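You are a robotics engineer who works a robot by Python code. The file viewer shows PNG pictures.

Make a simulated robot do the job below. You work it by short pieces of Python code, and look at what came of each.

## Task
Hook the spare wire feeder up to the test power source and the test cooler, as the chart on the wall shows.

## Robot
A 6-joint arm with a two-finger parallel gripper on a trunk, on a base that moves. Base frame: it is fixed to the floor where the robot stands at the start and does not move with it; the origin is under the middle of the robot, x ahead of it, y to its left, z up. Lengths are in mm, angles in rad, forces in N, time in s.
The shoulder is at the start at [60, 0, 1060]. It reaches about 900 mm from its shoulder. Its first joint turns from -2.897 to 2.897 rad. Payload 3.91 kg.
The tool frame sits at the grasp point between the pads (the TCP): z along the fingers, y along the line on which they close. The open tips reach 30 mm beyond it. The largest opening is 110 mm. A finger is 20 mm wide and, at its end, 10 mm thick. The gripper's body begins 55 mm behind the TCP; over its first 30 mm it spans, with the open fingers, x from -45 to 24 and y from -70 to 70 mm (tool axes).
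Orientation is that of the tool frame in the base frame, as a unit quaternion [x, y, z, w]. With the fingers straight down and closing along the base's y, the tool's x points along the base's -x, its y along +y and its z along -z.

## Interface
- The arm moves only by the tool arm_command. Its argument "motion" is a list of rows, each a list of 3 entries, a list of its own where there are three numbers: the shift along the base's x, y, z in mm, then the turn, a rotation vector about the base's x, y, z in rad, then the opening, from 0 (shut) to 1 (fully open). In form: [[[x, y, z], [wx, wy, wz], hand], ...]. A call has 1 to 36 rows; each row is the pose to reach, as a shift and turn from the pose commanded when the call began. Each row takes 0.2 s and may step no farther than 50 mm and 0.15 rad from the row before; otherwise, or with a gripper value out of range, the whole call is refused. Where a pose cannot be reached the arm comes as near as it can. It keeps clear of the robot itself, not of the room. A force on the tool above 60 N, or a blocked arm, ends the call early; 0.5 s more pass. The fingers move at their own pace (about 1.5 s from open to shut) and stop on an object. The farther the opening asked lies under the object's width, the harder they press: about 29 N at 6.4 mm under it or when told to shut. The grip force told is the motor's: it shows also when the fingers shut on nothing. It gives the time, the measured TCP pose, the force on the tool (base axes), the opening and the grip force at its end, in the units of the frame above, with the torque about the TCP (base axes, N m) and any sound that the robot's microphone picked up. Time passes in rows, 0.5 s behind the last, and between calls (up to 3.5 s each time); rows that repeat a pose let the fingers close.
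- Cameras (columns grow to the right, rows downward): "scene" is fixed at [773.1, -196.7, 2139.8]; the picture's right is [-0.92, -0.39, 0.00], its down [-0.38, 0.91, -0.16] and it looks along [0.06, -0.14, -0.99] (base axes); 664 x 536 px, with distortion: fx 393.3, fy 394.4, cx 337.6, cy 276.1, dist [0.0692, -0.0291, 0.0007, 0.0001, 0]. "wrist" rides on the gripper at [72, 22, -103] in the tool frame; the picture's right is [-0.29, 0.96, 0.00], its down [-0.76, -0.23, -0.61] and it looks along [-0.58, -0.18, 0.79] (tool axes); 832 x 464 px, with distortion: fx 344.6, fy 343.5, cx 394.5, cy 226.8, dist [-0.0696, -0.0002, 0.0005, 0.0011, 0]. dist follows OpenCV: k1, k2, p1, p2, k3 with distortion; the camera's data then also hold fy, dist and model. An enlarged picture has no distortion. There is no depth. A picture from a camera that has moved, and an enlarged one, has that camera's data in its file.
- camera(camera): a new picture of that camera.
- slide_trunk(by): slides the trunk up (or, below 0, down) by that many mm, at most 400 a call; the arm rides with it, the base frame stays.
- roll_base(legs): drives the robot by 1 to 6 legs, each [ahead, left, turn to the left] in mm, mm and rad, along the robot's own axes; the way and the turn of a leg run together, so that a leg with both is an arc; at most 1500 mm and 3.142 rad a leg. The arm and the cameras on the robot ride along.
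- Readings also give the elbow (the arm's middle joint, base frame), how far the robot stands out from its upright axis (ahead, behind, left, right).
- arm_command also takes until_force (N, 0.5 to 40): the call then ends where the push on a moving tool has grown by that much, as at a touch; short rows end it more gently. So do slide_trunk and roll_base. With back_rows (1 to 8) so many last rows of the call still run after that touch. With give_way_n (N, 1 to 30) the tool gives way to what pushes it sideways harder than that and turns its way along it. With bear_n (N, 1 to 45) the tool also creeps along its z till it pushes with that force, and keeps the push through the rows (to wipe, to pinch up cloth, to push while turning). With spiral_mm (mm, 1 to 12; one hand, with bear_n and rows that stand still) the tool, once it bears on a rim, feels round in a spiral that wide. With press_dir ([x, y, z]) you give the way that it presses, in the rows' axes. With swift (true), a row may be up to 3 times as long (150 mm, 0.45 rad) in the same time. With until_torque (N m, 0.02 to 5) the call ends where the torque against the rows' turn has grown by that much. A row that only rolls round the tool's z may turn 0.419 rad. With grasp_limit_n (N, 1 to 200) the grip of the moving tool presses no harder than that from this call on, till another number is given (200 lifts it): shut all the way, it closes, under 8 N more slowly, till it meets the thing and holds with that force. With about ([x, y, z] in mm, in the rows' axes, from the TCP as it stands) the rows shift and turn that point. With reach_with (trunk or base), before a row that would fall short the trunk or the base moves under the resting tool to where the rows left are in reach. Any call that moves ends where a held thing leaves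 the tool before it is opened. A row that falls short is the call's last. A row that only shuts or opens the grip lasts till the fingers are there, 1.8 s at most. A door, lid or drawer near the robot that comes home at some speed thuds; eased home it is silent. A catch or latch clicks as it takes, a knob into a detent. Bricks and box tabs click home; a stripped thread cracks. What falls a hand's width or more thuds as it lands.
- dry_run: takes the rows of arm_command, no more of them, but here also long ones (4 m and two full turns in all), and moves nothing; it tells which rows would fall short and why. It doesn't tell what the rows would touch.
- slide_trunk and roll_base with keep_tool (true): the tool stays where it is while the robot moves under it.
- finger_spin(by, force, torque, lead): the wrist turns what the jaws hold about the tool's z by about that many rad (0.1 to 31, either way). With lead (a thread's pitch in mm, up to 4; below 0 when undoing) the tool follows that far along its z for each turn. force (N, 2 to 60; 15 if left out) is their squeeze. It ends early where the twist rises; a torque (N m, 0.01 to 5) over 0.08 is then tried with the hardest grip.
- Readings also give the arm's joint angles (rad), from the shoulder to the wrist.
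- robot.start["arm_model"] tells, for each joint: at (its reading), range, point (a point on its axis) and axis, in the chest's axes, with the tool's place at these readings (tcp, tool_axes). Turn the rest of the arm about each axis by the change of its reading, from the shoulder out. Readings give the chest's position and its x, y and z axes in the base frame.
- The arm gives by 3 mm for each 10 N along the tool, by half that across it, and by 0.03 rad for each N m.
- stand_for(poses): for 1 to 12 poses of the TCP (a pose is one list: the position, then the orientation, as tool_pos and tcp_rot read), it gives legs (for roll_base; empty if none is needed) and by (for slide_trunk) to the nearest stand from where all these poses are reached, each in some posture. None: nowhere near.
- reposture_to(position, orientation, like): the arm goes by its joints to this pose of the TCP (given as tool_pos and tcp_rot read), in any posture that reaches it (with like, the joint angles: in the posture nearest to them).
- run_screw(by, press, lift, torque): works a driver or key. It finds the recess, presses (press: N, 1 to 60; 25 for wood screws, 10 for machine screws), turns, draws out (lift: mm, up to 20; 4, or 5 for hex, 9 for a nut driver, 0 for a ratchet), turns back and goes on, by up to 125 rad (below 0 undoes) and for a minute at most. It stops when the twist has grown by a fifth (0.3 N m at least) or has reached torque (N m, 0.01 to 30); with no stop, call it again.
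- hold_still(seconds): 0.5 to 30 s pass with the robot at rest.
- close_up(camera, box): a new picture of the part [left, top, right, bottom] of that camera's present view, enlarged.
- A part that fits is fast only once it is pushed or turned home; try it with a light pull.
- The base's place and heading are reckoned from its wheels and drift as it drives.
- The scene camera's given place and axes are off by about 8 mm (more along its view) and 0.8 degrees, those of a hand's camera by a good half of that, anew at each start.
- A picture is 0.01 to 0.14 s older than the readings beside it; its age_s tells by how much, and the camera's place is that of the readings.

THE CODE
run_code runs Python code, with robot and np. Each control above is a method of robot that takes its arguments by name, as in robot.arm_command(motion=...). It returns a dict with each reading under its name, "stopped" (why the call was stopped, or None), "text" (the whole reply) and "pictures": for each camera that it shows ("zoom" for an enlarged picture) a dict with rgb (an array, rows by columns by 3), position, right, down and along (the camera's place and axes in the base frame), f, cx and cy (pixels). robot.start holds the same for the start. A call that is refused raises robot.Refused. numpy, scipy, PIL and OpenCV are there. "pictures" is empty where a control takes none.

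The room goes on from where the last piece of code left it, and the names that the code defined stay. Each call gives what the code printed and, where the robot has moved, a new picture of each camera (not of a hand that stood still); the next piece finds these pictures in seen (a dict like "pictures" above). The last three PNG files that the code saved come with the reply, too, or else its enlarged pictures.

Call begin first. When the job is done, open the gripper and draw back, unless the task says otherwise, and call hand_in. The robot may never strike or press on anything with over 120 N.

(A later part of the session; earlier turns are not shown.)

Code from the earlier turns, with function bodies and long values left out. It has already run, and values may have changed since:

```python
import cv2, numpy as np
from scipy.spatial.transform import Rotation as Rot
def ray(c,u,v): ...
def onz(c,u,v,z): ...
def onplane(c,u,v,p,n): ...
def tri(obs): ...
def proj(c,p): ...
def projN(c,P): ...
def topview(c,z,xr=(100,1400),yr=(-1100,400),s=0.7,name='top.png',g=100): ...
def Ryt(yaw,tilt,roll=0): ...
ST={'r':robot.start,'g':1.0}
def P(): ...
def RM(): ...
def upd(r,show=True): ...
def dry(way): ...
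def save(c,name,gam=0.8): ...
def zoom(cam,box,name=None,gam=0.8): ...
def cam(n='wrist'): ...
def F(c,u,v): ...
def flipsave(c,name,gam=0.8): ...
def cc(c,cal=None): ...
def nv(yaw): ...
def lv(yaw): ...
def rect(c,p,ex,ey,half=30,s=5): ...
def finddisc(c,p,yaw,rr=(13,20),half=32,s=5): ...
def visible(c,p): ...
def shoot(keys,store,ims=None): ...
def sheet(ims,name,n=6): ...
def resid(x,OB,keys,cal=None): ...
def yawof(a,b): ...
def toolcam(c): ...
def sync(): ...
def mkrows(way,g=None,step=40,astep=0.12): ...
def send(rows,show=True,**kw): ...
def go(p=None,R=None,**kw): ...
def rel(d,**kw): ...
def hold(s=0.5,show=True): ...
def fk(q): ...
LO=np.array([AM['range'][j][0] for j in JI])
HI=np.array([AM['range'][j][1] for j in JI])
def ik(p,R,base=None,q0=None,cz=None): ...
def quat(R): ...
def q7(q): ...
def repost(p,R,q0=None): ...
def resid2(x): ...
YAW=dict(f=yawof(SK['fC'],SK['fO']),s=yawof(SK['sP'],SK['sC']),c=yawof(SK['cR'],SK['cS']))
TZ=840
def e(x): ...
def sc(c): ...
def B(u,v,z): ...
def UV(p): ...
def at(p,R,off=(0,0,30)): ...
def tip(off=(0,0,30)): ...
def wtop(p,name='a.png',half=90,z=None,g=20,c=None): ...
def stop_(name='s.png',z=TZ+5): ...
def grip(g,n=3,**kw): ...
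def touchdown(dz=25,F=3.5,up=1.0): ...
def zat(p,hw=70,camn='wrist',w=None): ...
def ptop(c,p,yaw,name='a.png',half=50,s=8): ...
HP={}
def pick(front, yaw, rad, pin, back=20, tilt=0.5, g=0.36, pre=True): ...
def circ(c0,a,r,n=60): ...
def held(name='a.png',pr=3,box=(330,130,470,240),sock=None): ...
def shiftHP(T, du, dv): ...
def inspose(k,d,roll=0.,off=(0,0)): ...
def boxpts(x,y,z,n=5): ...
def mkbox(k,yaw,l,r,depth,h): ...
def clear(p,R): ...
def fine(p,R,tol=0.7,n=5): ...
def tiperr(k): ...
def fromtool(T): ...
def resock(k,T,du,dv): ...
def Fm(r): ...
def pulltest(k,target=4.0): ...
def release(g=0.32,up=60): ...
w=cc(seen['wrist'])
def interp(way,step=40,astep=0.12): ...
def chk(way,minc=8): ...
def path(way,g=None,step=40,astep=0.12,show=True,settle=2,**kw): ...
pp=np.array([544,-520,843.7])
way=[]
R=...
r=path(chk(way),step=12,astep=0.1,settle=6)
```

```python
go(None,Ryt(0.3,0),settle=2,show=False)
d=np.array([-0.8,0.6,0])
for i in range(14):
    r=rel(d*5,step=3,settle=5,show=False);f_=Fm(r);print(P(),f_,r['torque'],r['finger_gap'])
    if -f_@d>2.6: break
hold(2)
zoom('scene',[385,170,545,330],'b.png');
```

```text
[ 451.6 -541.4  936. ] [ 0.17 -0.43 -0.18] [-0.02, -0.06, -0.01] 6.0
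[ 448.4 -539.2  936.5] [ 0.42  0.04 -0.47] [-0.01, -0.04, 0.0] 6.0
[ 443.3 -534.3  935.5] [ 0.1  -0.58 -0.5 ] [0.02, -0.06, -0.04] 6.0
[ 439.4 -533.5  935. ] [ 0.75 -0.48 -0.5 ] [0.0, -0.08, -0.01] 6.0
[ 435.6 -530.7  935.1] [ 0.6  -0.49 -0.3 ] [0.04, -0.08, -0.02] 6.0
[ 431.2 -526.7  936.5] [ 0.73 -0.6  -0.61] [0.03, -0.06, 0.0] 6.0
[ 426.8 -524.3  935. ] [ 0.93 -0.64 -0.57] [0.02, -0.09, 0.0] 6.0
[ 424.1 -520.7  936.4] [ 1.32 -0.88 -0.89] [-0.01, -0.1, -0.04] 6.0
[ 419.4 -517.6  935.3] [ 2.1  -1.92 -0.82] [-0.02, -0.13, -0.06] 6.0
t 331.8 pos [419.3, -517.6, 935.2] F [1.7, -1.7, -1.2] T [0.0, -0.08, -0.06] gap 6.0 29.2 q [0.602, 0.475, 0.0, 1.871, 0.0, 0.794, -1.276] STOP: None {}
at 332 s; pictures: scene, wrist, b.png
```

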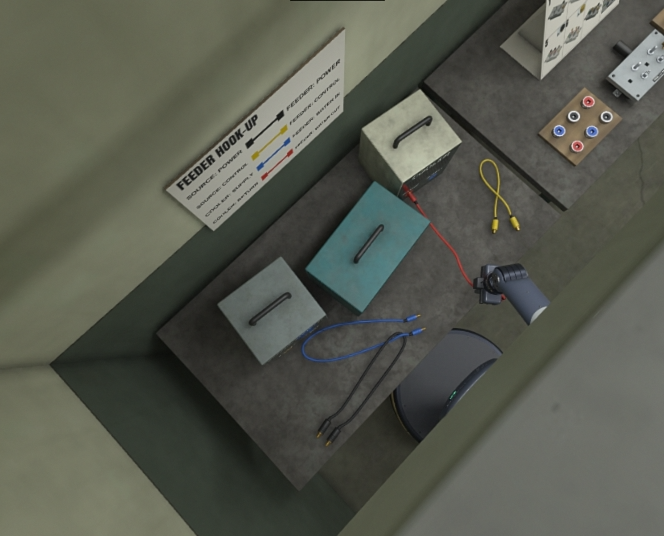

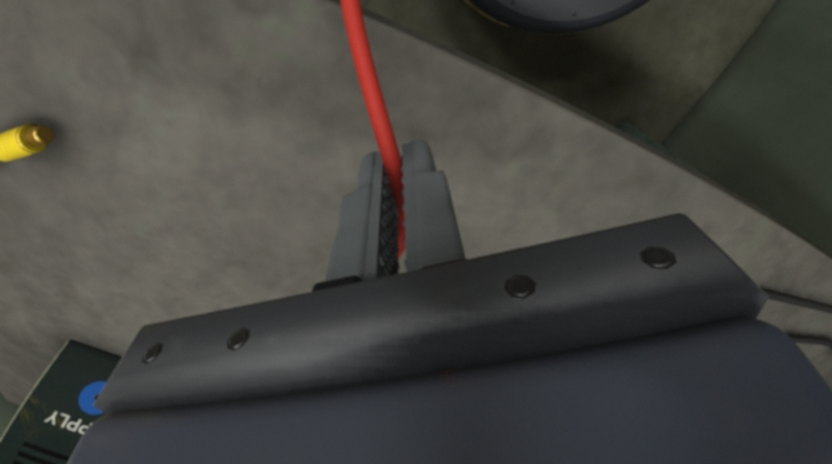

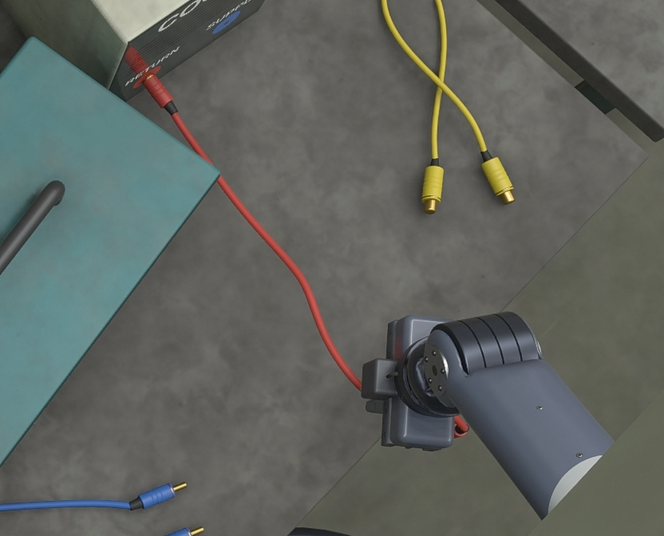

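```python
def avg(n=8):
    rs=[hold(0.5,False) for i in range(n)]
    return np.mean([Fm(r) for r in rs],0),np.mean([r['torque'] for r in rs],0)
for (x,y,z,yw) in[(460,-545,915,-0.5),(485,-545,915,-1.3),(500,-545,915,-1.9),(510,-545,915,-2.4)]:
    R=Ryt(yw,0.0);path(chk([(at((x,y,z),R),R)]),step=12,astep=0.1,show=False);print(yw,avg())
zoom('scene',[385,170,545,330],'b.png');
```

```text
chk ok [ 0.55   0.551  1.705 -0.     0.885 -0.438] (146, 'wrist', 'f')
-0.5 (array([ 0.079,  0.072, -0.34 ]), array([-0.048, -0.066,  0.004]))
chk ok [ 0.502  0.583  1.652 -0.     0.907  0.41 ] (101, 'body', 'f')
-1.3 (array([-0.176,  0.08 , -0.055]), array([-0.066, -0.021, -0.041]))
chk ok [ 0.475  0.603  1.618 -0.     0.921  1.037] (87, 'body', 'f')
-1.9 (array([-0.151,  0.279, -0.241]), array([-0.045,  0.012, -0.024]))
chk ok [ 0.458  0.616  1.594 -0.     0.931  1.554] (50, 'cam', 'f')
-2.4 (array([-0.151,  0.086, -0.259]), array([-0.029,  0.02 , -0.004]))
at 357 s; pictures: scene, wrist, b.png
```

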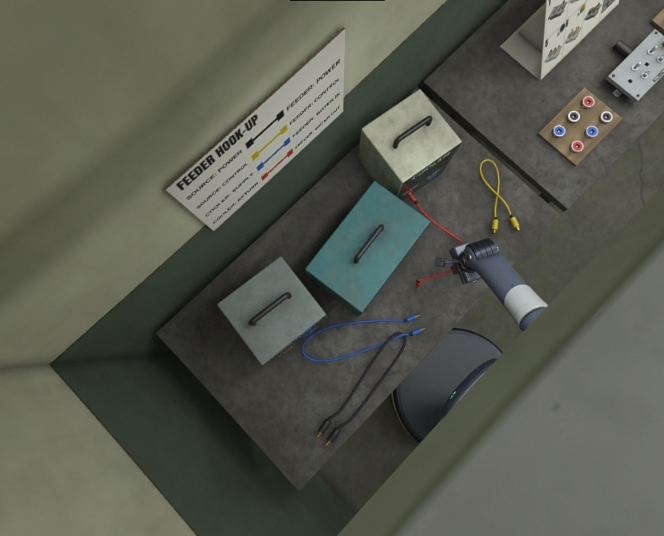

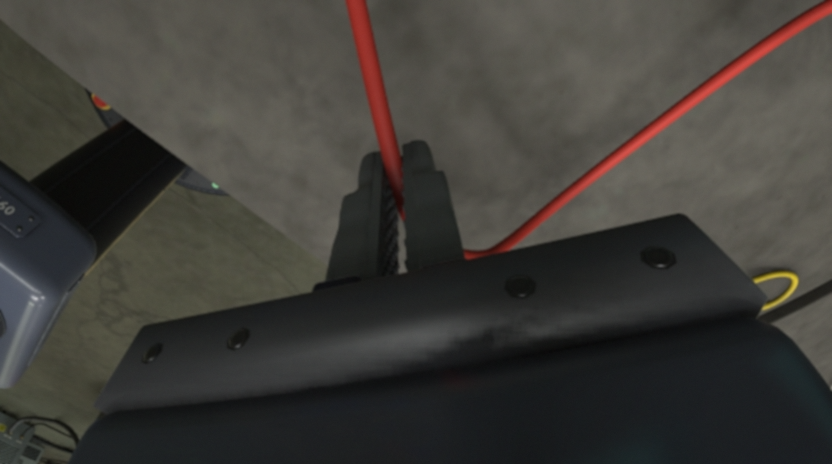

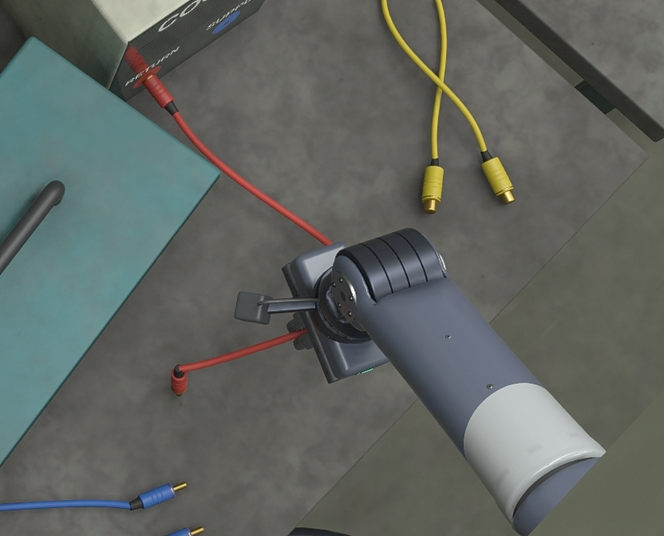

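```python
R=Ryt(-2.3,0);R1=Ryt(-2.2,0)
path(chk([(at((495,-552,895),R),R),(at((478,-560,865),R1),R1),(at((470,-562,846),R1),R1)]),step=6,settle=3)
send([[[0,0,0],[0,0,0],g] for g in np.linspace(0.1,0.6,5).tolist()]);ST['g']=0.6
r=rel((0,0,25),step=5,settle=3)
r=rel((0,0,75),step=15,settle=3)
hold(2)
s=sc(zoom('scene',[385,220,495,330]));topview(s,TZ+7.5,xr=(420,720),yr=(-650,-350),s=2.6,name='a.png',g=20)
```

```text
chk ok [ 0.555  0.737  1.668 -0.     0.737  1.257] (69, 'cam', 'f')
t 360.5 pos [469.8, -564.0, 876.7] F [-0.3, 0.6, -0.4] T [0.01, 0.0, -0.04] gap 5.9 28.4 q [0.562, 0.731, 0.0, 1.67, 0.003, 0.742, 1.258] STOP: None {}
t 362.9 pos [469.7, -564.1, 876.8] F [0.5, 0.4, -0.9] T [-0.01, 0.0, 0.0] gap 66.1 0.1 q [0.562, 0.731, 0.0, 1.669, 0.0, 0.747, 1.262] STOP: None {}
t 364.6 pos [470.3, -563.7, 902.4] F [0.9, 1.1, -0.1] T [-0.03, 0.01, 0.04] gap 66.1 0.1 q [0.562, 0.675, 0.0, 1.662, 0.0, 0.81, 1.26] STOP: None {}
t 366.3 pos [471.9, -564.0, 977.8] F [0.6, -0.6, -0.4] T [-0.04, -0.01, 0.02] gap 66.1 0.0 q [0.56, 0.534, 0.0, 1.599, 0.0, 1.012, 1.264] STOP: None {}
t 368.3 pos [471.9, -564.0, 977.7] F [0.4, 1.0, -0.3] T [0.0, -0.02, -0.02] gap 66.1 0.1 q [0.56, 0.534, 0.0, 1.599, 0.0, 1.012, 1.264] STOP: None {}
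at 368 s; pictures: scene, wrist, a.png
```

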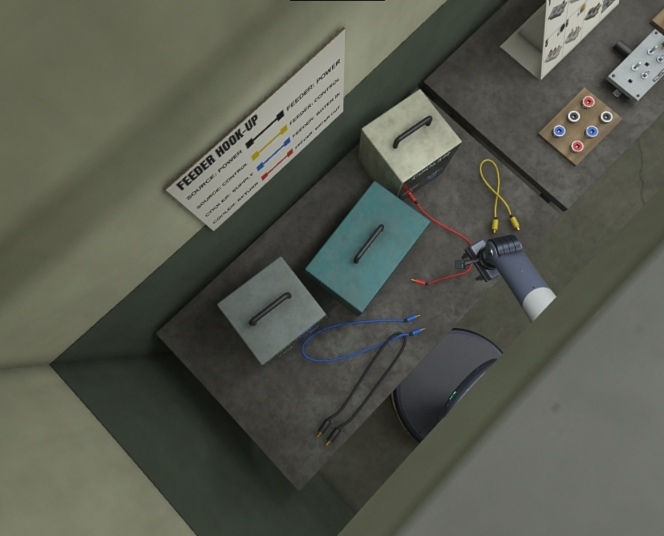

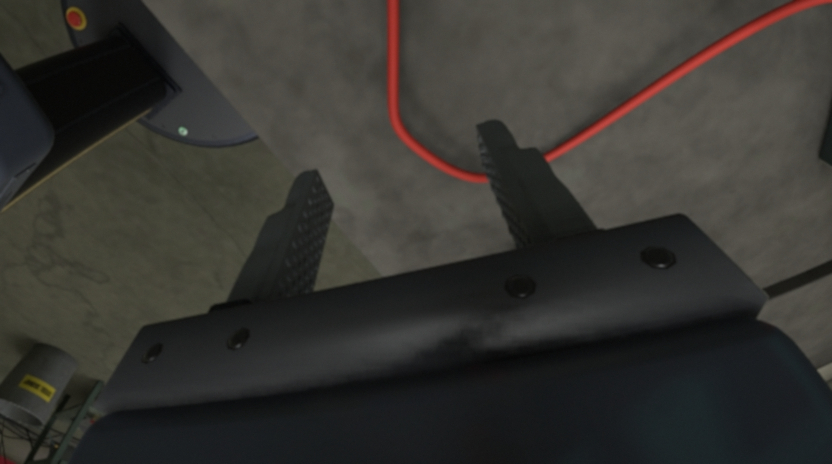

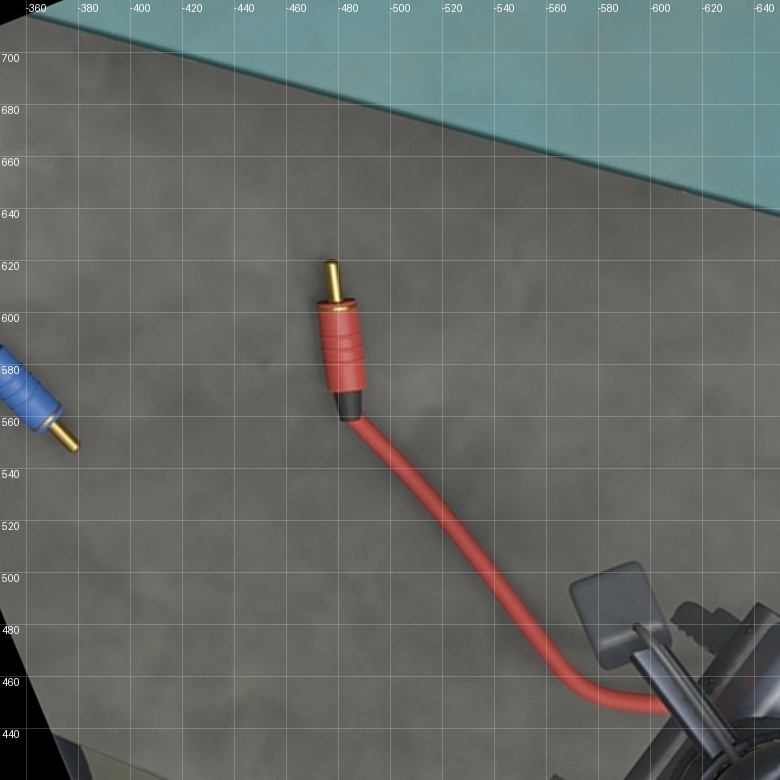

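```python
pc=np.array([587,-481,TZ+7.5]);R=Ryt(0.11,0.1)
r=path(chk([(at((540,-520,960),Ryt(-1.0,0.1)),Ryt(-1.0,0.1)),(at(pc+10*nv(0.11)+[0,0,60],R),R)]),g=0.55,step=25,settle=4)
L=[]
for d in [(0,0,0),(5,0,0),(0,5,0),(0,0,5),(-5,0,0),(0,-5,0),(0,0,-5),(0,0,10),(0,0,-10),(1,0,0),(-1,0,0)]:
    r=rel(d,settle=4,show=False);w=r['pictures']['wrist'] if 'wrist' in r['pictures'] else cam()
    M=np.stack([w['right'],w['down'],w['along']],1)
    L.append(np.r_[P()-ST['cp'],ST['cR'].T@(w['position']-ST['cp']),RM().T@(w['position']-P()),Rot.from_matrix(RM().T@M).as_rotvec()])
L=np.array(L);print(L);print(L.mean(0),L.std(0))
c=zat(pc,120);ptop(c,pc,0.11)
```

```text
chk ok [ 0.255  0.642  1.584  0.091  0.845 -0.811] (40, 'bump', 'f')
t 373.4 pos [594.6, -479.8, 939.2] F [0.0, 0.0, 0.4] T [-0.04, 0.03, -0.01] gap 60.3 0.1 q [0.258, 0.635, 0.0, 1.587, 0.093, 0.852, -0.805] STOP: None {}
[[   0.637    0.531    1.75    71.42    23.131 -105.708   72.892   22.177 -103.717   -0.453   -0.606    1.789]
 [   0.837    0.631    1.45    72.609   22.147 -105.023   74.248   21.102 -103.349   -0.451   -0.609    1.788]
 [  -0.163    1.331    2.65    70.763   23.551 -104.738   71.61    21.723 -101.787   -0.453   -0.608    1.787]
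 [   0.237    1.031   -0.55    71.995   23.362 -102.751   72.891   21.866 -103.015   -0.454   -0.606    1.788]
 [  -0.563    1.031    0.85    71.788   23.153 -104.036   72.029   21.577 -102.832   -0.452   -0.61     1.787]
 [  -0.163   -0.069    0.45    72.407   22.622 -104.501   72.892   22.177 -103.717   -0.453   -0.608    1.787]
 [   0.037   -0.069    0.75    71.407   22.7   -103.295   72.116   22.281 -102.236   -0.453   -0.606    1.787]
 [   0.537   -0.769    2.05    72.055   21.176 -104.566   72.79    21.993 -102.514   -0.448   -0.608    1.792]
 [   0.437   -1.469    1.35    71.074   21.176 -105.271   72.09    22.196 -103.64    -0.452   -0.607    1.787]
 [  -0.663   -0.869    1.45    71.687   22.247 -105.031   71.693   22.553 -103.198   -0.453   -0.607    1.789]
 [   0.337   -1.769    0.85    70.879   21.949 -104.347   71.722   23.26  -103.199   -0.454   -0.609    1.788]]
[   0.137   -0.042    1.186   71.644   22.474 -104.479   72.452   22.082 -103.019   -0.452   -0.608    1.788] [0.463 1.009 0.817 0.574 0.781 0.821 0.748 0.529 0.6   0.002 0.001 0.001]
at 386 s; pictures: scene, wrist, a.png
```

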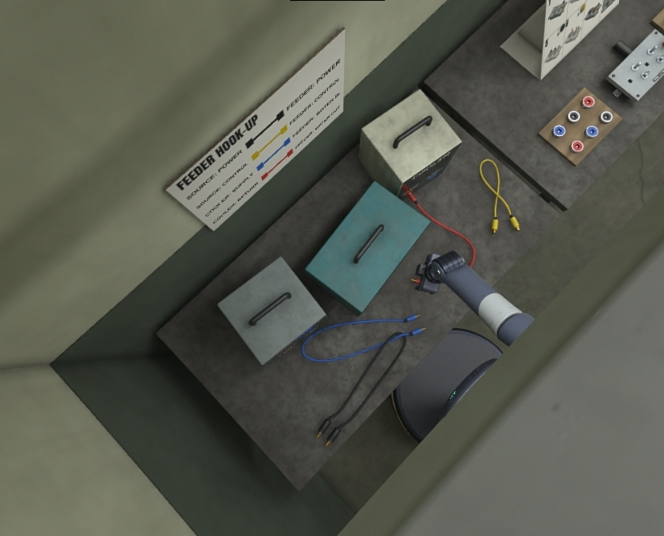

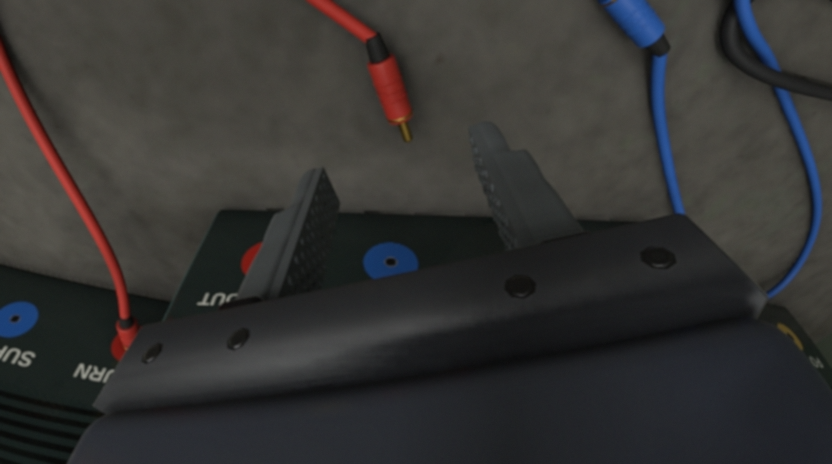

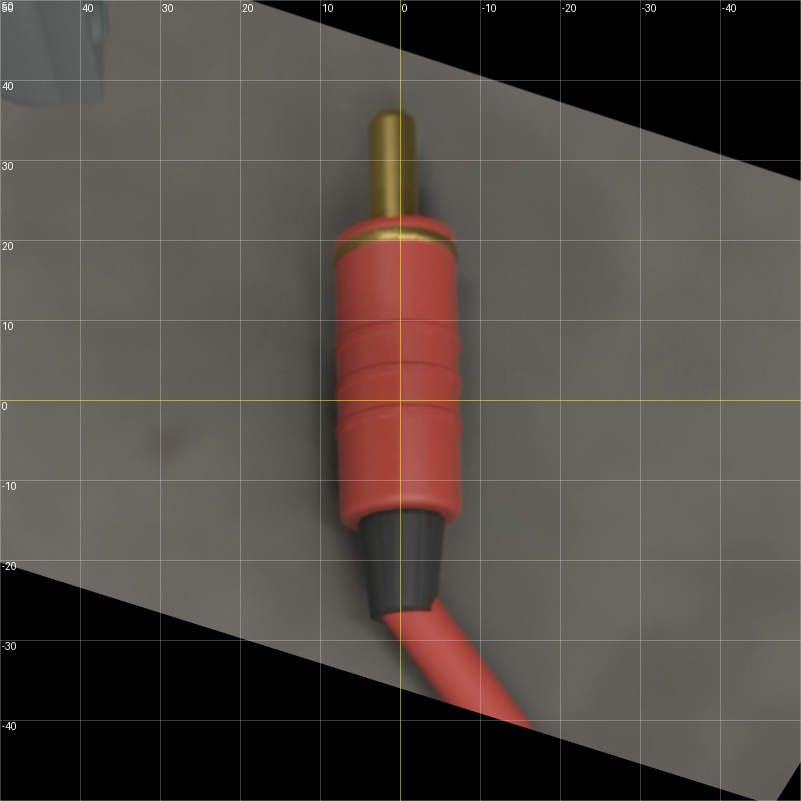

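```python
CT=np.array([72.4,22.1,-103.0]);MT=Rot.from_rotvec(L[:,9:12].mean(0)).as_matrix()
def posefrom(w):
    M=np.stack([w['right'],w['down'],w['along']],1);R=Rot.from_matrix(M@MT.T).as_matrix();return w['position']-R@CT,R
def upd(r,show=True):
    ST['r']=r;w=r['pictures'].get('wrist') if r.get('pictures') else None
    ST['pose']=posefrom(w) if w is not None else None
    if show: print('t',r.get('clock'),'pos',r['tool_pos'],'F',r['contact_force'],'T',r['torque'],'gap',r['finger_gap'],r['grasp_force'],'STOP:',(r['stopped'] or '')[:60], r.get('heard',''))
    return r
def getpose():
    if ST.get('pose') is None: ST['pose']=posefrom(cam())
    return ST['pose']
def P(): return getpose()[0].copy()
def RM(): return getpose()[1].copy()
def toolcam(c):
    d=dict(c);d['position']=CT.copy();d['right'],d['down'],d['along']=MT.T;return cc(d)
print(list(ST['r']['pictures']));ST['pose']=None
pick(pc+20*nv(0.11)+0.5*lv(0.11),0.125,7.5,15)
r=rel((-15,-10,45),step=15,settle=3)
T=held()
```

```text
[]
chk ok [ 0.429  0.704  1.831  0.965  0.491 -1.783] (53, 'bump', 'f')
t 387.4 pos [578.9, -481.7, 884.4] F [-0.1, 0.0, 1.0] T [0.0, 0.01, 0.01] gap 40.1 0.0 STOP:  
t 389.9 pos [579.3, -483.7, 871.2] F [-0.2, -0.1, 1.9] T [-0.05, 0.01, -0.07] gap 40.1 0.0 STOP: stopped in row 10: the force on the tool changed by as much  
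STOPPED stopped in row 10: the force on the tool changed by as much as was asked; the commanded pose now lies on the row's line, as far along as the tool got [579.3, -483.7, 871.2] [-0.2, -0.1, 1.9]
low corner z 839.9597934148279
t 390.5 pos [576.9, -483.3, 872.5] F [-0.2, -0.1, 0.2] T [-0.02, 0.02, 0.0] gap 40.1 0.1 STOP:  
t 392.5 pos [577.6, -482.3, 870.8] F [0.6, 0.3, 1.0] T [0.01, 0.03, -0.01] gap 13.2 28.9 STOP:  
front in tool [-14.759  -0.05   34.357] axis [-0.882  0.     0.471]
t 394.0 pos [562.6, -492.6, 915.2] F [0.4, 0.4, -0.7] T [0.03, 0.0, -0.01] gap 13.2 28.5 STOP:
at 394 s; pictures: scene, wrist, a.png
```

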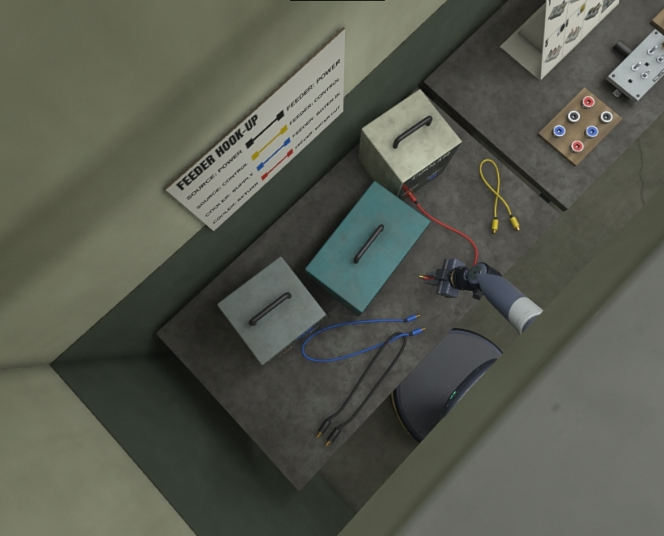

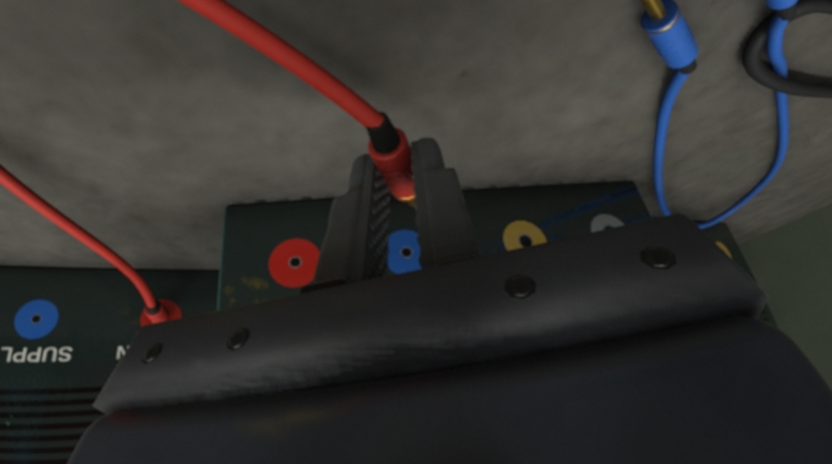

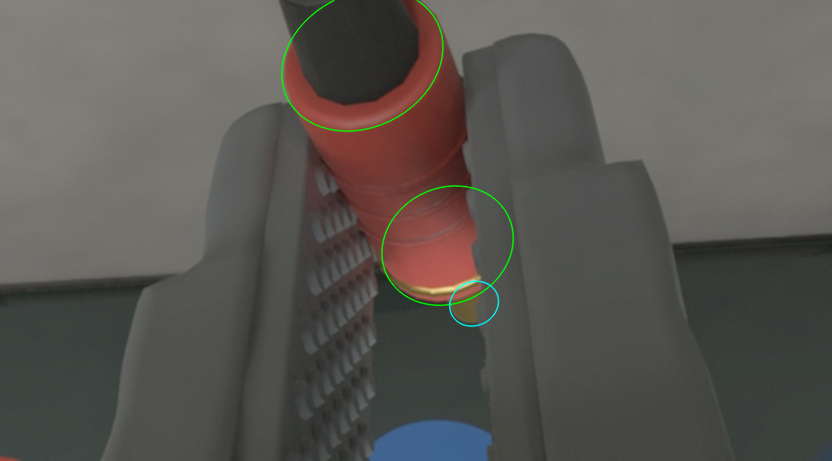

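```python
def approach(k,roll=0.,via=[],d0=45,box=(330,130,490,260),pr=3):
    way=via+[inspose(k,d0,roll),inspose(k,12,roll)]
    path(chk(way),step=15,astep=0.08,settle=3)
    fine(*way[-1],tol=0.8,n=4);print(tiperr(k))
    return held(sock=k,box=box,pr=pr)
shiftHP(T,1,0)
T=approach('fO')
```

```text
shift [-0.015  0.119 -0.029]
chk ok [ 0.438  0.71   1.651  0.645  0.436 -1.113] (42, 'bump', 'f')
t 396.3 pos [603.3, -557.2, 911.7] F [-0.1, 0.0, -0.6] T [-0.03, -0.04, -0.03] gap 13.2 29.3 STOP:  
fine 3 [-0.386  0.103  0.606]
(array([-11.602,  -0.07 ,  -0.609]), array([-0.003, -0.   ]))
at 399 s; pictures: scene, wrist, a.png
```

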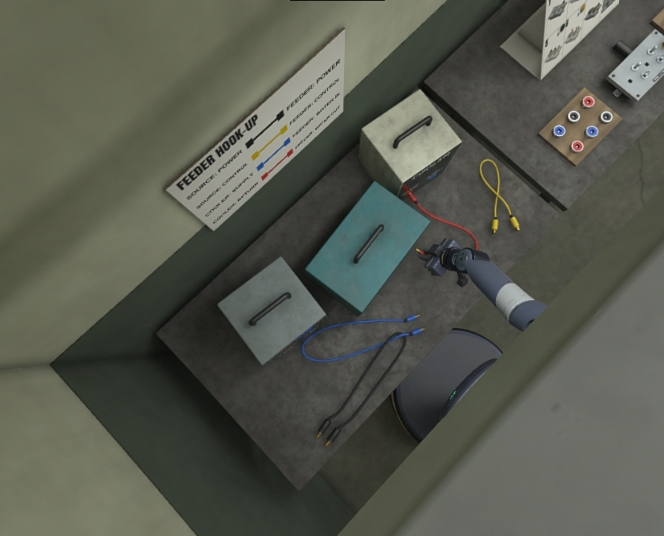

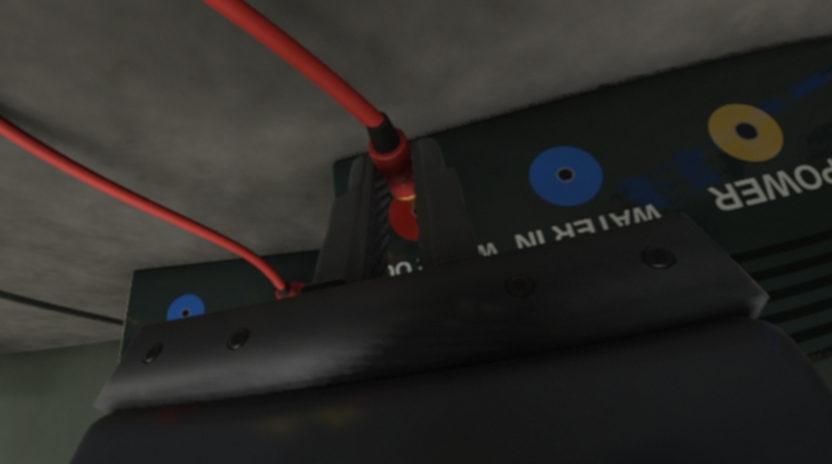

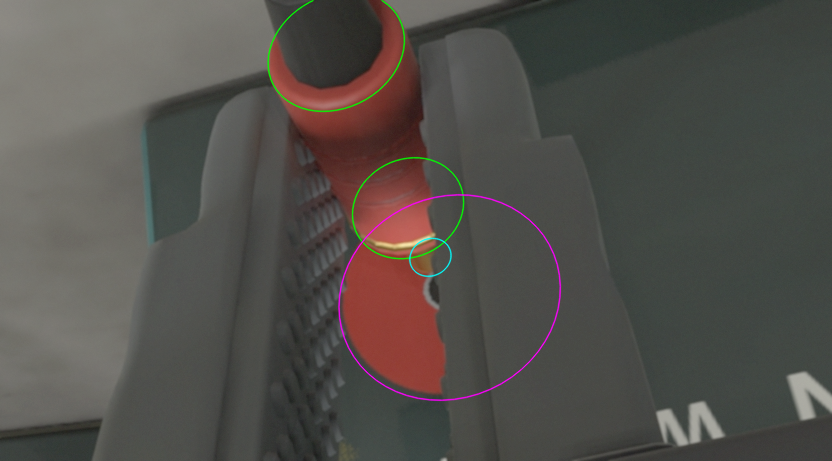

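```python
def enter(k,roll=0.):
    n=nv(YAW[k[0]])
    fine(*inspose(k,4,roll),tol=0.6,n=5);print(tiperr(k))
    r=rel(n*(HP['pin']+6),step=1.5,until_force=7,settle=0);e=tiperr(k);print(e)
    if e[0][0]<5:
        r=send([[[0,0,0],[0,0,0],0.0]]*4,bear_n=10,spiral_mm=3,press_dir=n.tolist());print(r['stopped'],r.get('the tool went since the first touch'));e=tiperr(k);print(e)
    return e[0][0]
def seat(k,Fmax=27):
    n=nv(YAW[k[0]]);snap=False
    for i in range(14):
        r=rel(n*2,step=1,settle=2,show=False);f_=Fm(r);print(tiperr(k)[0],'Fn',round(f_@n,1),f_,r['torque'],r['finger_gap'],r.get('heard'))
        if r.get('heard'): snap=True
        if f_@n<-Fmax or (snap and f_@n<-10): break
    return snap
resock('fO',T,1,-6)
if enter('fO')>5: print('snap',seat('fO'))
T=held(sock='fO',box=(330,130,490,260))
zoom('scene',[395,225,455,280],'b.png');
```

```text
socket moved [ 0.081  0.308 -0.946] (np.float64(446.6100169101493), np.float64(293.68406415350063))
fine 1 [0.2   0.465 0.295]
(array([-4.099, -0.568, -0.339]), array([-0.004, -0.001]))
t 402.4 pos [620.3, -561.6, 914.3] F [-0.7, 1.1, -1.3] T [0.06, 0.06, 0.07] gap 13.2 28.9 STOP: stopped in row 9: the force on the tool changed by as much a 
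STOPPED stopped in row 9: the force on the tool changed by as much as was asked; the commanded pose now lies on the row's line, as far along as the tool got [620.3, -561.6, 914.3] [-0.7, 1.1, -1.3]
(array([ 3.542, -1.829, -1.215]), array([ 0.004, -0.004]))
t 405.9 pos [626.8, -564.0, 914.4] F [-3.8, 1.8, 0.6] T [0.03, 0.02, 0.02] gap 13.2 29.3 STOP: stopped in row 4: it sank and bears again, or is held from t 
stopped in row 4: it sank and bears again, or is held from two sides; the commanded pose is now the measured one [8.6, -1.7, 0.2]
(array([11.497,  0.01 , -1.279]), array([ 0.005, -0.026]))
[11.489 -0.555  0.912] Fn -7.0 [-6.82  1.41 -0.72] [0.08, 0.14, 0.02] 13.2 None
[12.735 -0.962 -0.286] Fn -10.5 [-9.83  4.05  0.53] [0.07, 0.24, -0.01] 13.2 None
[14.338 -0.202 -1.473] Fn -13.6 [-13.09   3.82  -0.46] [0.1, 0.26, 0.01] 13.2 None
[14.981  0.298 -0.596] Fn -15.6 [-15.55   2.33  -2.38] [0.03, 0.41, -0.08] 13.2 None
  >> heard: snap
[17.104 -0.052 -1.47 ] Fn -13.0 [-13.1    1.44  -2.9 ] [0.01, 0.35, -0.06] 13.2 snap
snap True
at 411 s; pictures: scene, wrist, a.png, b.png
```

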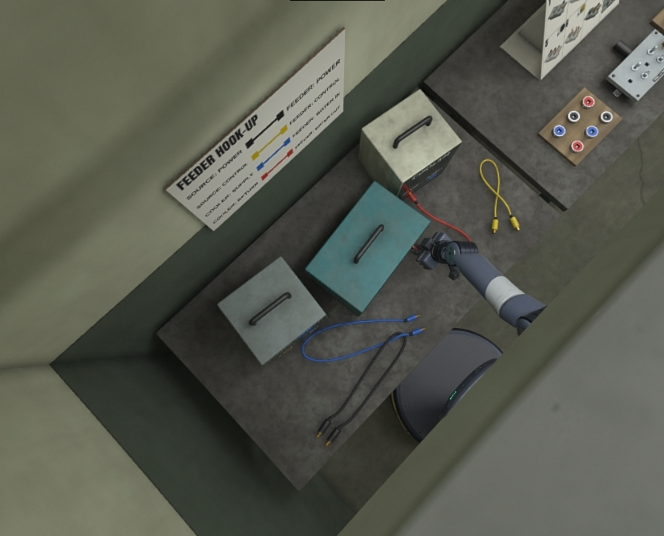

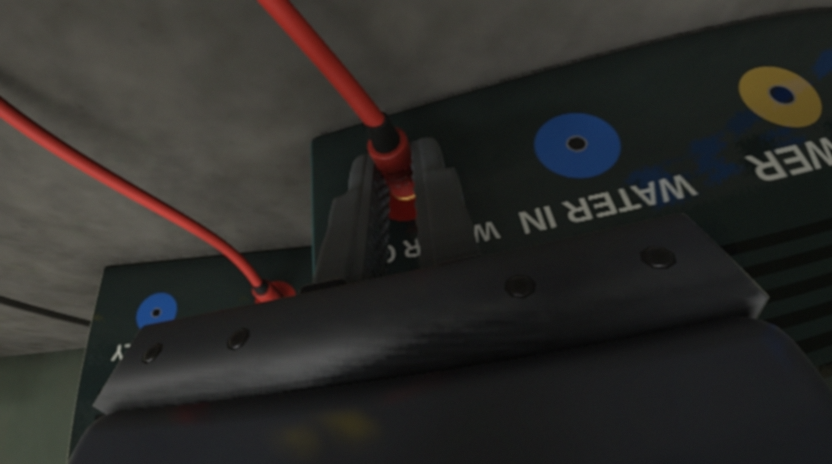

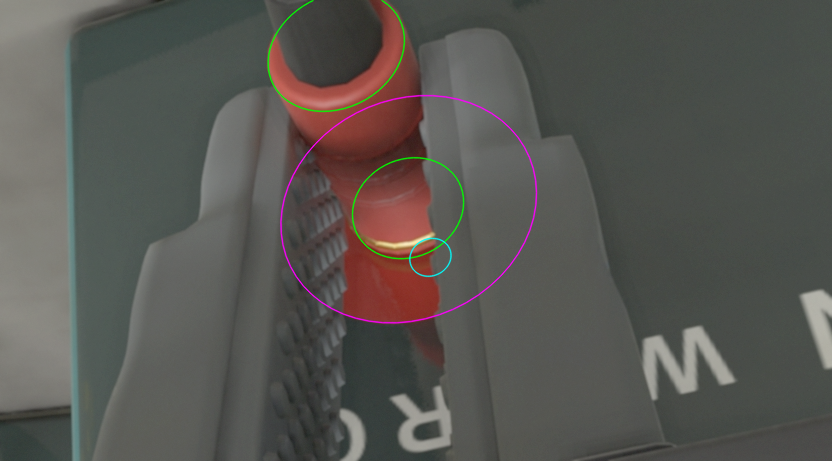

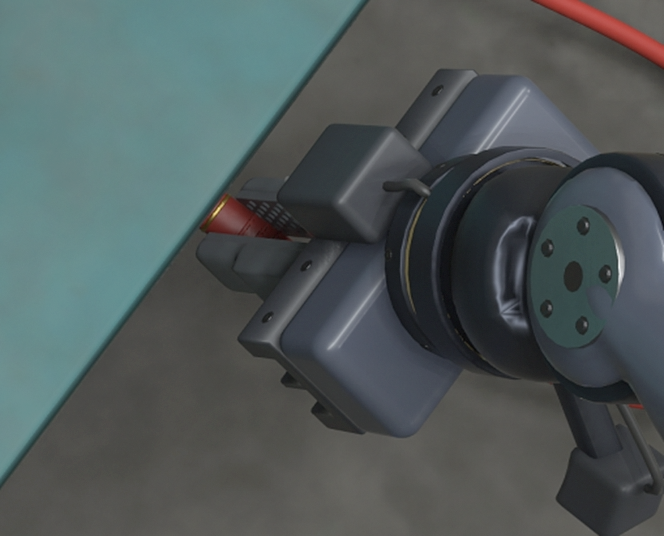

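```python
pulltest('fO')
release()
R=Ryt(-0.4,0.3)
r=path(chk([(ST['cp']+[-50,10,40],None),(at(B(640,-330,1100),R),R)]),step=25)
stop_('a.png');
```

```text
pull -9.7 [-9.84  0.74 -1.16] [16.818 -0.864 -1.683] None
pull -1.4 [-1.82 -1.44 -4.33] [16.887 -1.377 -2.478] None
pull -0.8 [-1.21 -1.64 -1.73] [16.048 -0.651 -0.312] None
pull 4.6 [ 4.13 -2.47 -1.52] [16.838 -0.013 -0.992] None
relaxed [ 3.74 -0.41 -1.67] [17.563  0.107 -0.102]
t 417.0 pos [632.7, -565.4, 914.5] F [-0.3, -1.0, 0.1] T [-0.01, -0.01, -0.03] gap 35.3 0.1 STOP:  
t 418.3 pos [605.3, -558.6, 968.5] F [-0.2, 0.7, -0.1] T [-0.02, -0.01, 0.01] gap 35.3 0.2 STOP:  
chk ok [ 0.633  0.17   1.612  0.192  1.12  -0.685] (57, 'bump', 'f')
t 420.8 pos [460.2, -543.5, 1130.5] F [-0.2, 0.0, -1.0] T [0.02, -0.02, -0.02] gap 35.3 0.2 STOP:
at 421 s; pictures: scene, wrist, a.png
```

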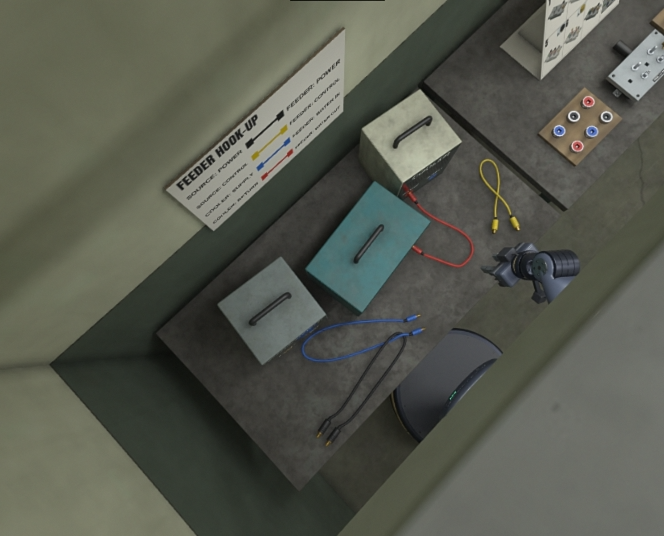

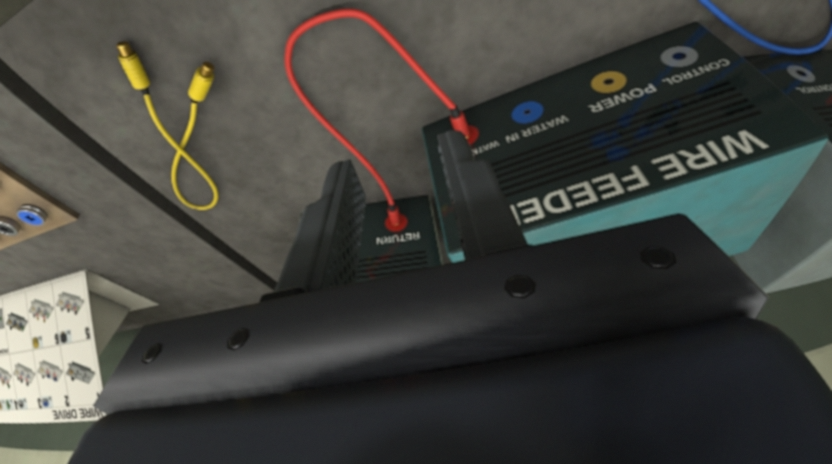

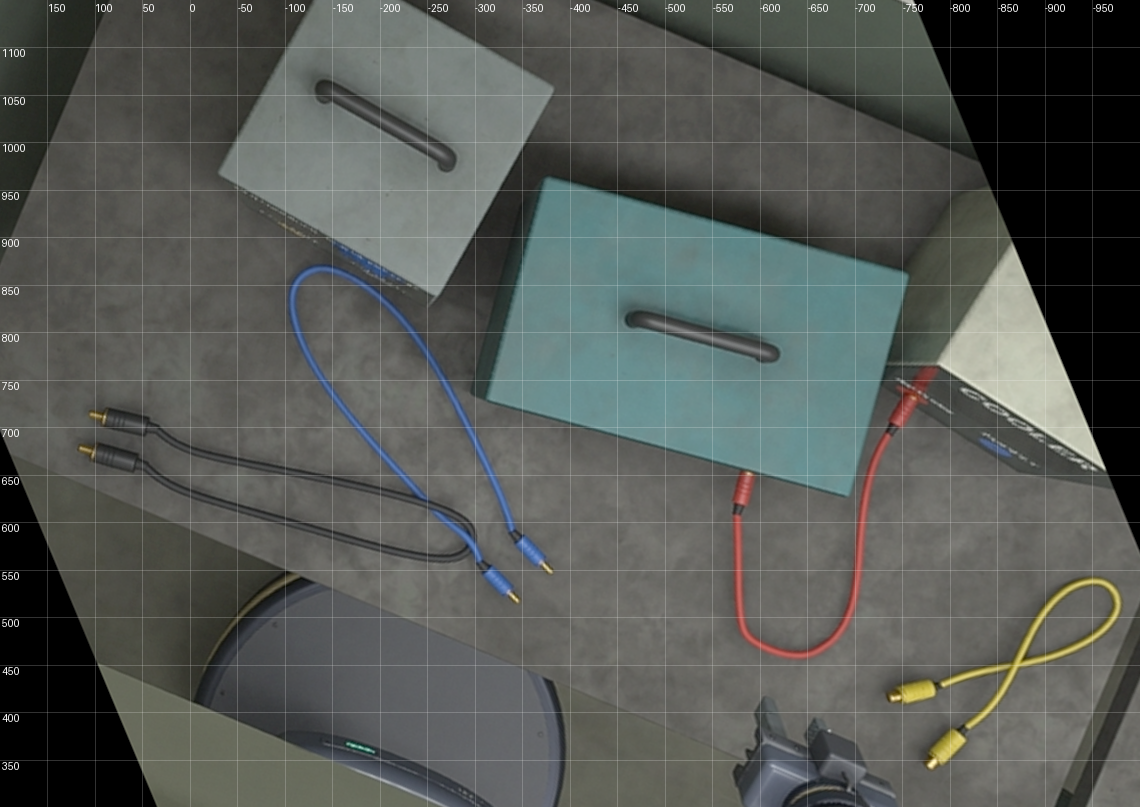

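```python
pp=np.array([690,-188,843.7]);R=Ryt(-2.44,0.0)
way=[(at((560,-350,1050),Ryt(-1.4,0.1)),Ryt(-1.4,0.1)),(at((660,-200,1000),R),R),(at(pp+[0,0,50],R),R)]
r=path(chk(way),g=0.27,step=30,astep=0.14,settle=4)
wtop(pp,half=100,g=20);
```

```text
chk ok [-0.451  0.723  1.482 -0.     0.937  2.503] (39, 'body', 'f')
t 426.3 pos [693.9, -188.0, 925.9] F [0.1, -0.1, -0.1] T [0.03, 0.02, -0.05] gap 29.2 0.1 STOP:
at 426 s; pictures: scene, wrist, a.png
```

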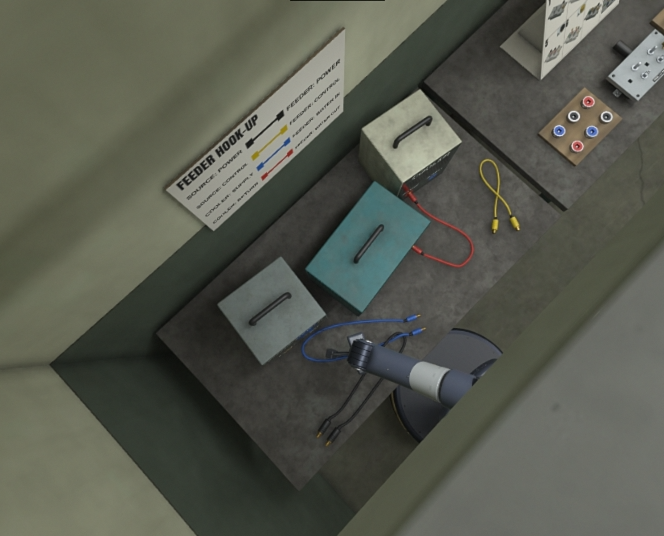

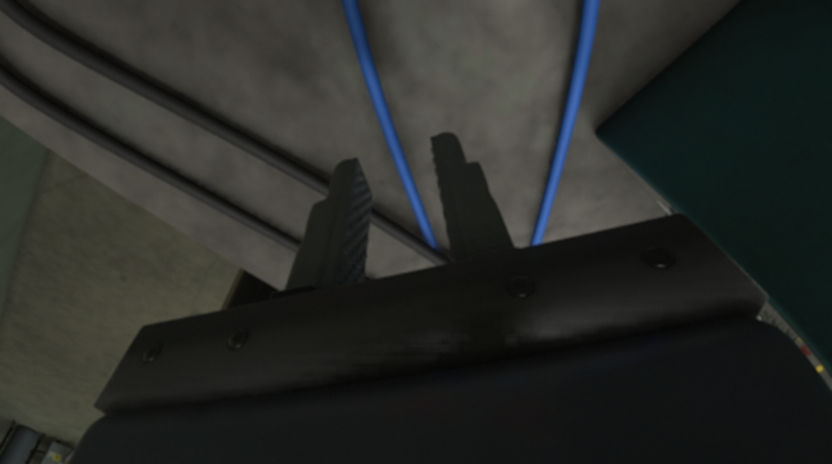

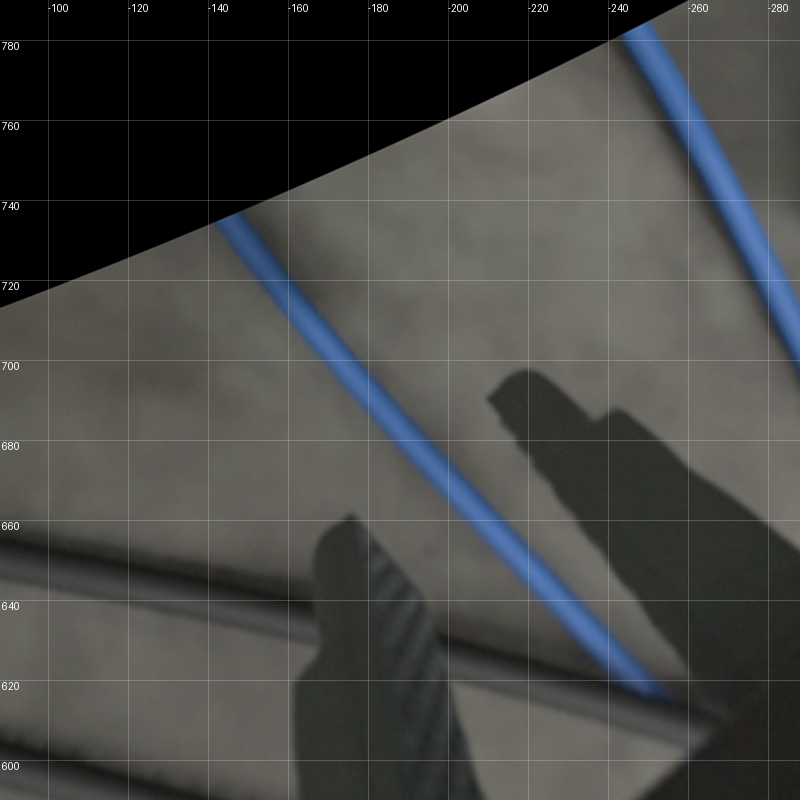

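```python
def pinch(x,y,yaw,tilt=0.0,lo=3,hi=11):
    R=Ryt(yaw,tilt);path(chk([(at((x,y,854),R),R)]),step=15,show=False)
    touchdown(22);grip(0.0,5);assert lo<ST['r']['finger_gap']<hi
pinch(692,-182,-2.42)
R=Ryt(-2.35,-0.2);R1=Ryt(-2.3,-0.4)
r=path(chk([(at((700,-165,880),R),R),(at((720,-110,950),R1),R1),(at((725,-85,1010),R1),R1)]),step=10,settle=5);print(Fm(r))
zoom('scene',[270,280,450,450],'b.png');
```

```text
chk ok [-0.463  0.804  1.489 -0.     0.848  2.495] (42, 'body', 'f')
t 430.1 pos [693.1, -182.4, 869.0] F [-1.3, -1.0, -1.4] T [-0.04, -0.01, 0.01] gap 29.2 0.1 STOP: stopped in row 11: the force on the tool changed by as much  
STOPPED stopped in row 11: the force on the tool changed by as much as was asked; the commanded pose now lies on the row's line, as far along as the tool got [693.1, -182.4, 869.0] [-1.3, -1.0, -1.4]
low corner z 838.8931119197207
t 430.7 pos [691.9, -182.1, 870.5] F [-0.4, 0.5, 0.1] T [0.0, 0.0, -0.01] gap 29.2 0.0 STOP:  
t 432.3 pos [692.0, -182.0, 870.8] F [0.2, -0.6, -0.2] T [-0.01, -0.04, 0.01] gap 6.1 28.7 STOP:  
chk ok [-0.532  0.518  1.472  0.334  0.866  2.263] (44, 'body', 'f')
t 437.6 pos [717.8, -94.6, 1036.5] F [-0.5, 0.1, -0.5] T [-0.01, 0.0, 0.0] gap 6.1 28.5 STOP:  
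[-0.03 -0.11 -0.8 ]
at 439 s; pictures: scene, wrist, b.png
```

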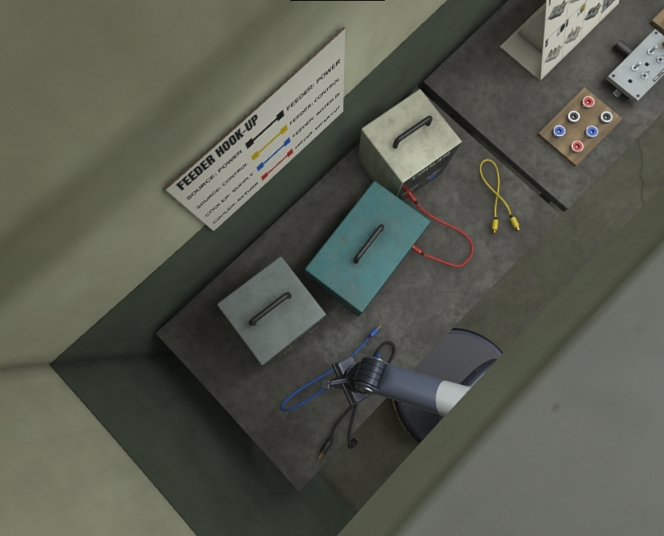

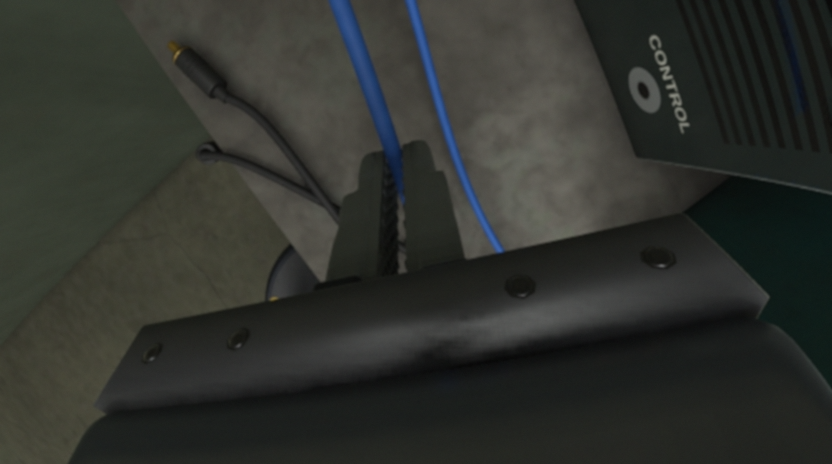

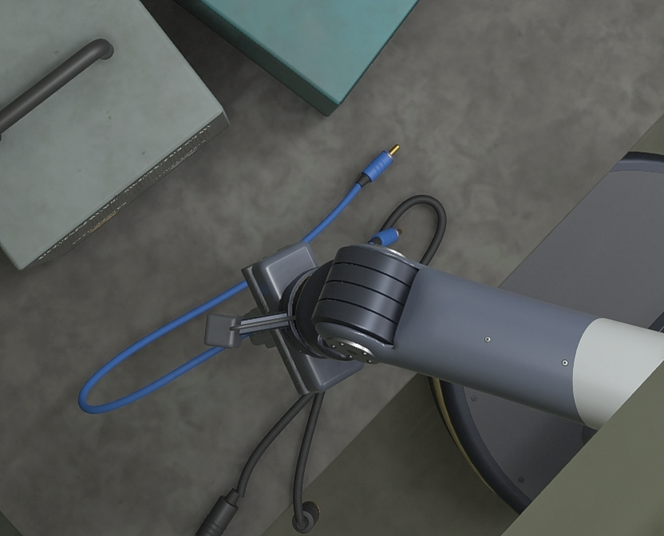

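```python
hold(2)
s=sc(zoom('scene',[270,280,450,470]));topview(s,TZ+5,xr=(480,930),yr=(-400,200),s=1.7,name='a.png',g=50)
print(tip())
```

```text
t 444.6 pos [717.8, -94.6, 1036.5] F [-0.4, 0.1, -0.2] T [-0.04, 0.02, 0.02] gap 6.1 28.9 STOP:  
[ 725.269  -84.729 1009.04 ]
at 446 s; pictures: scene, wrist, a.png
```

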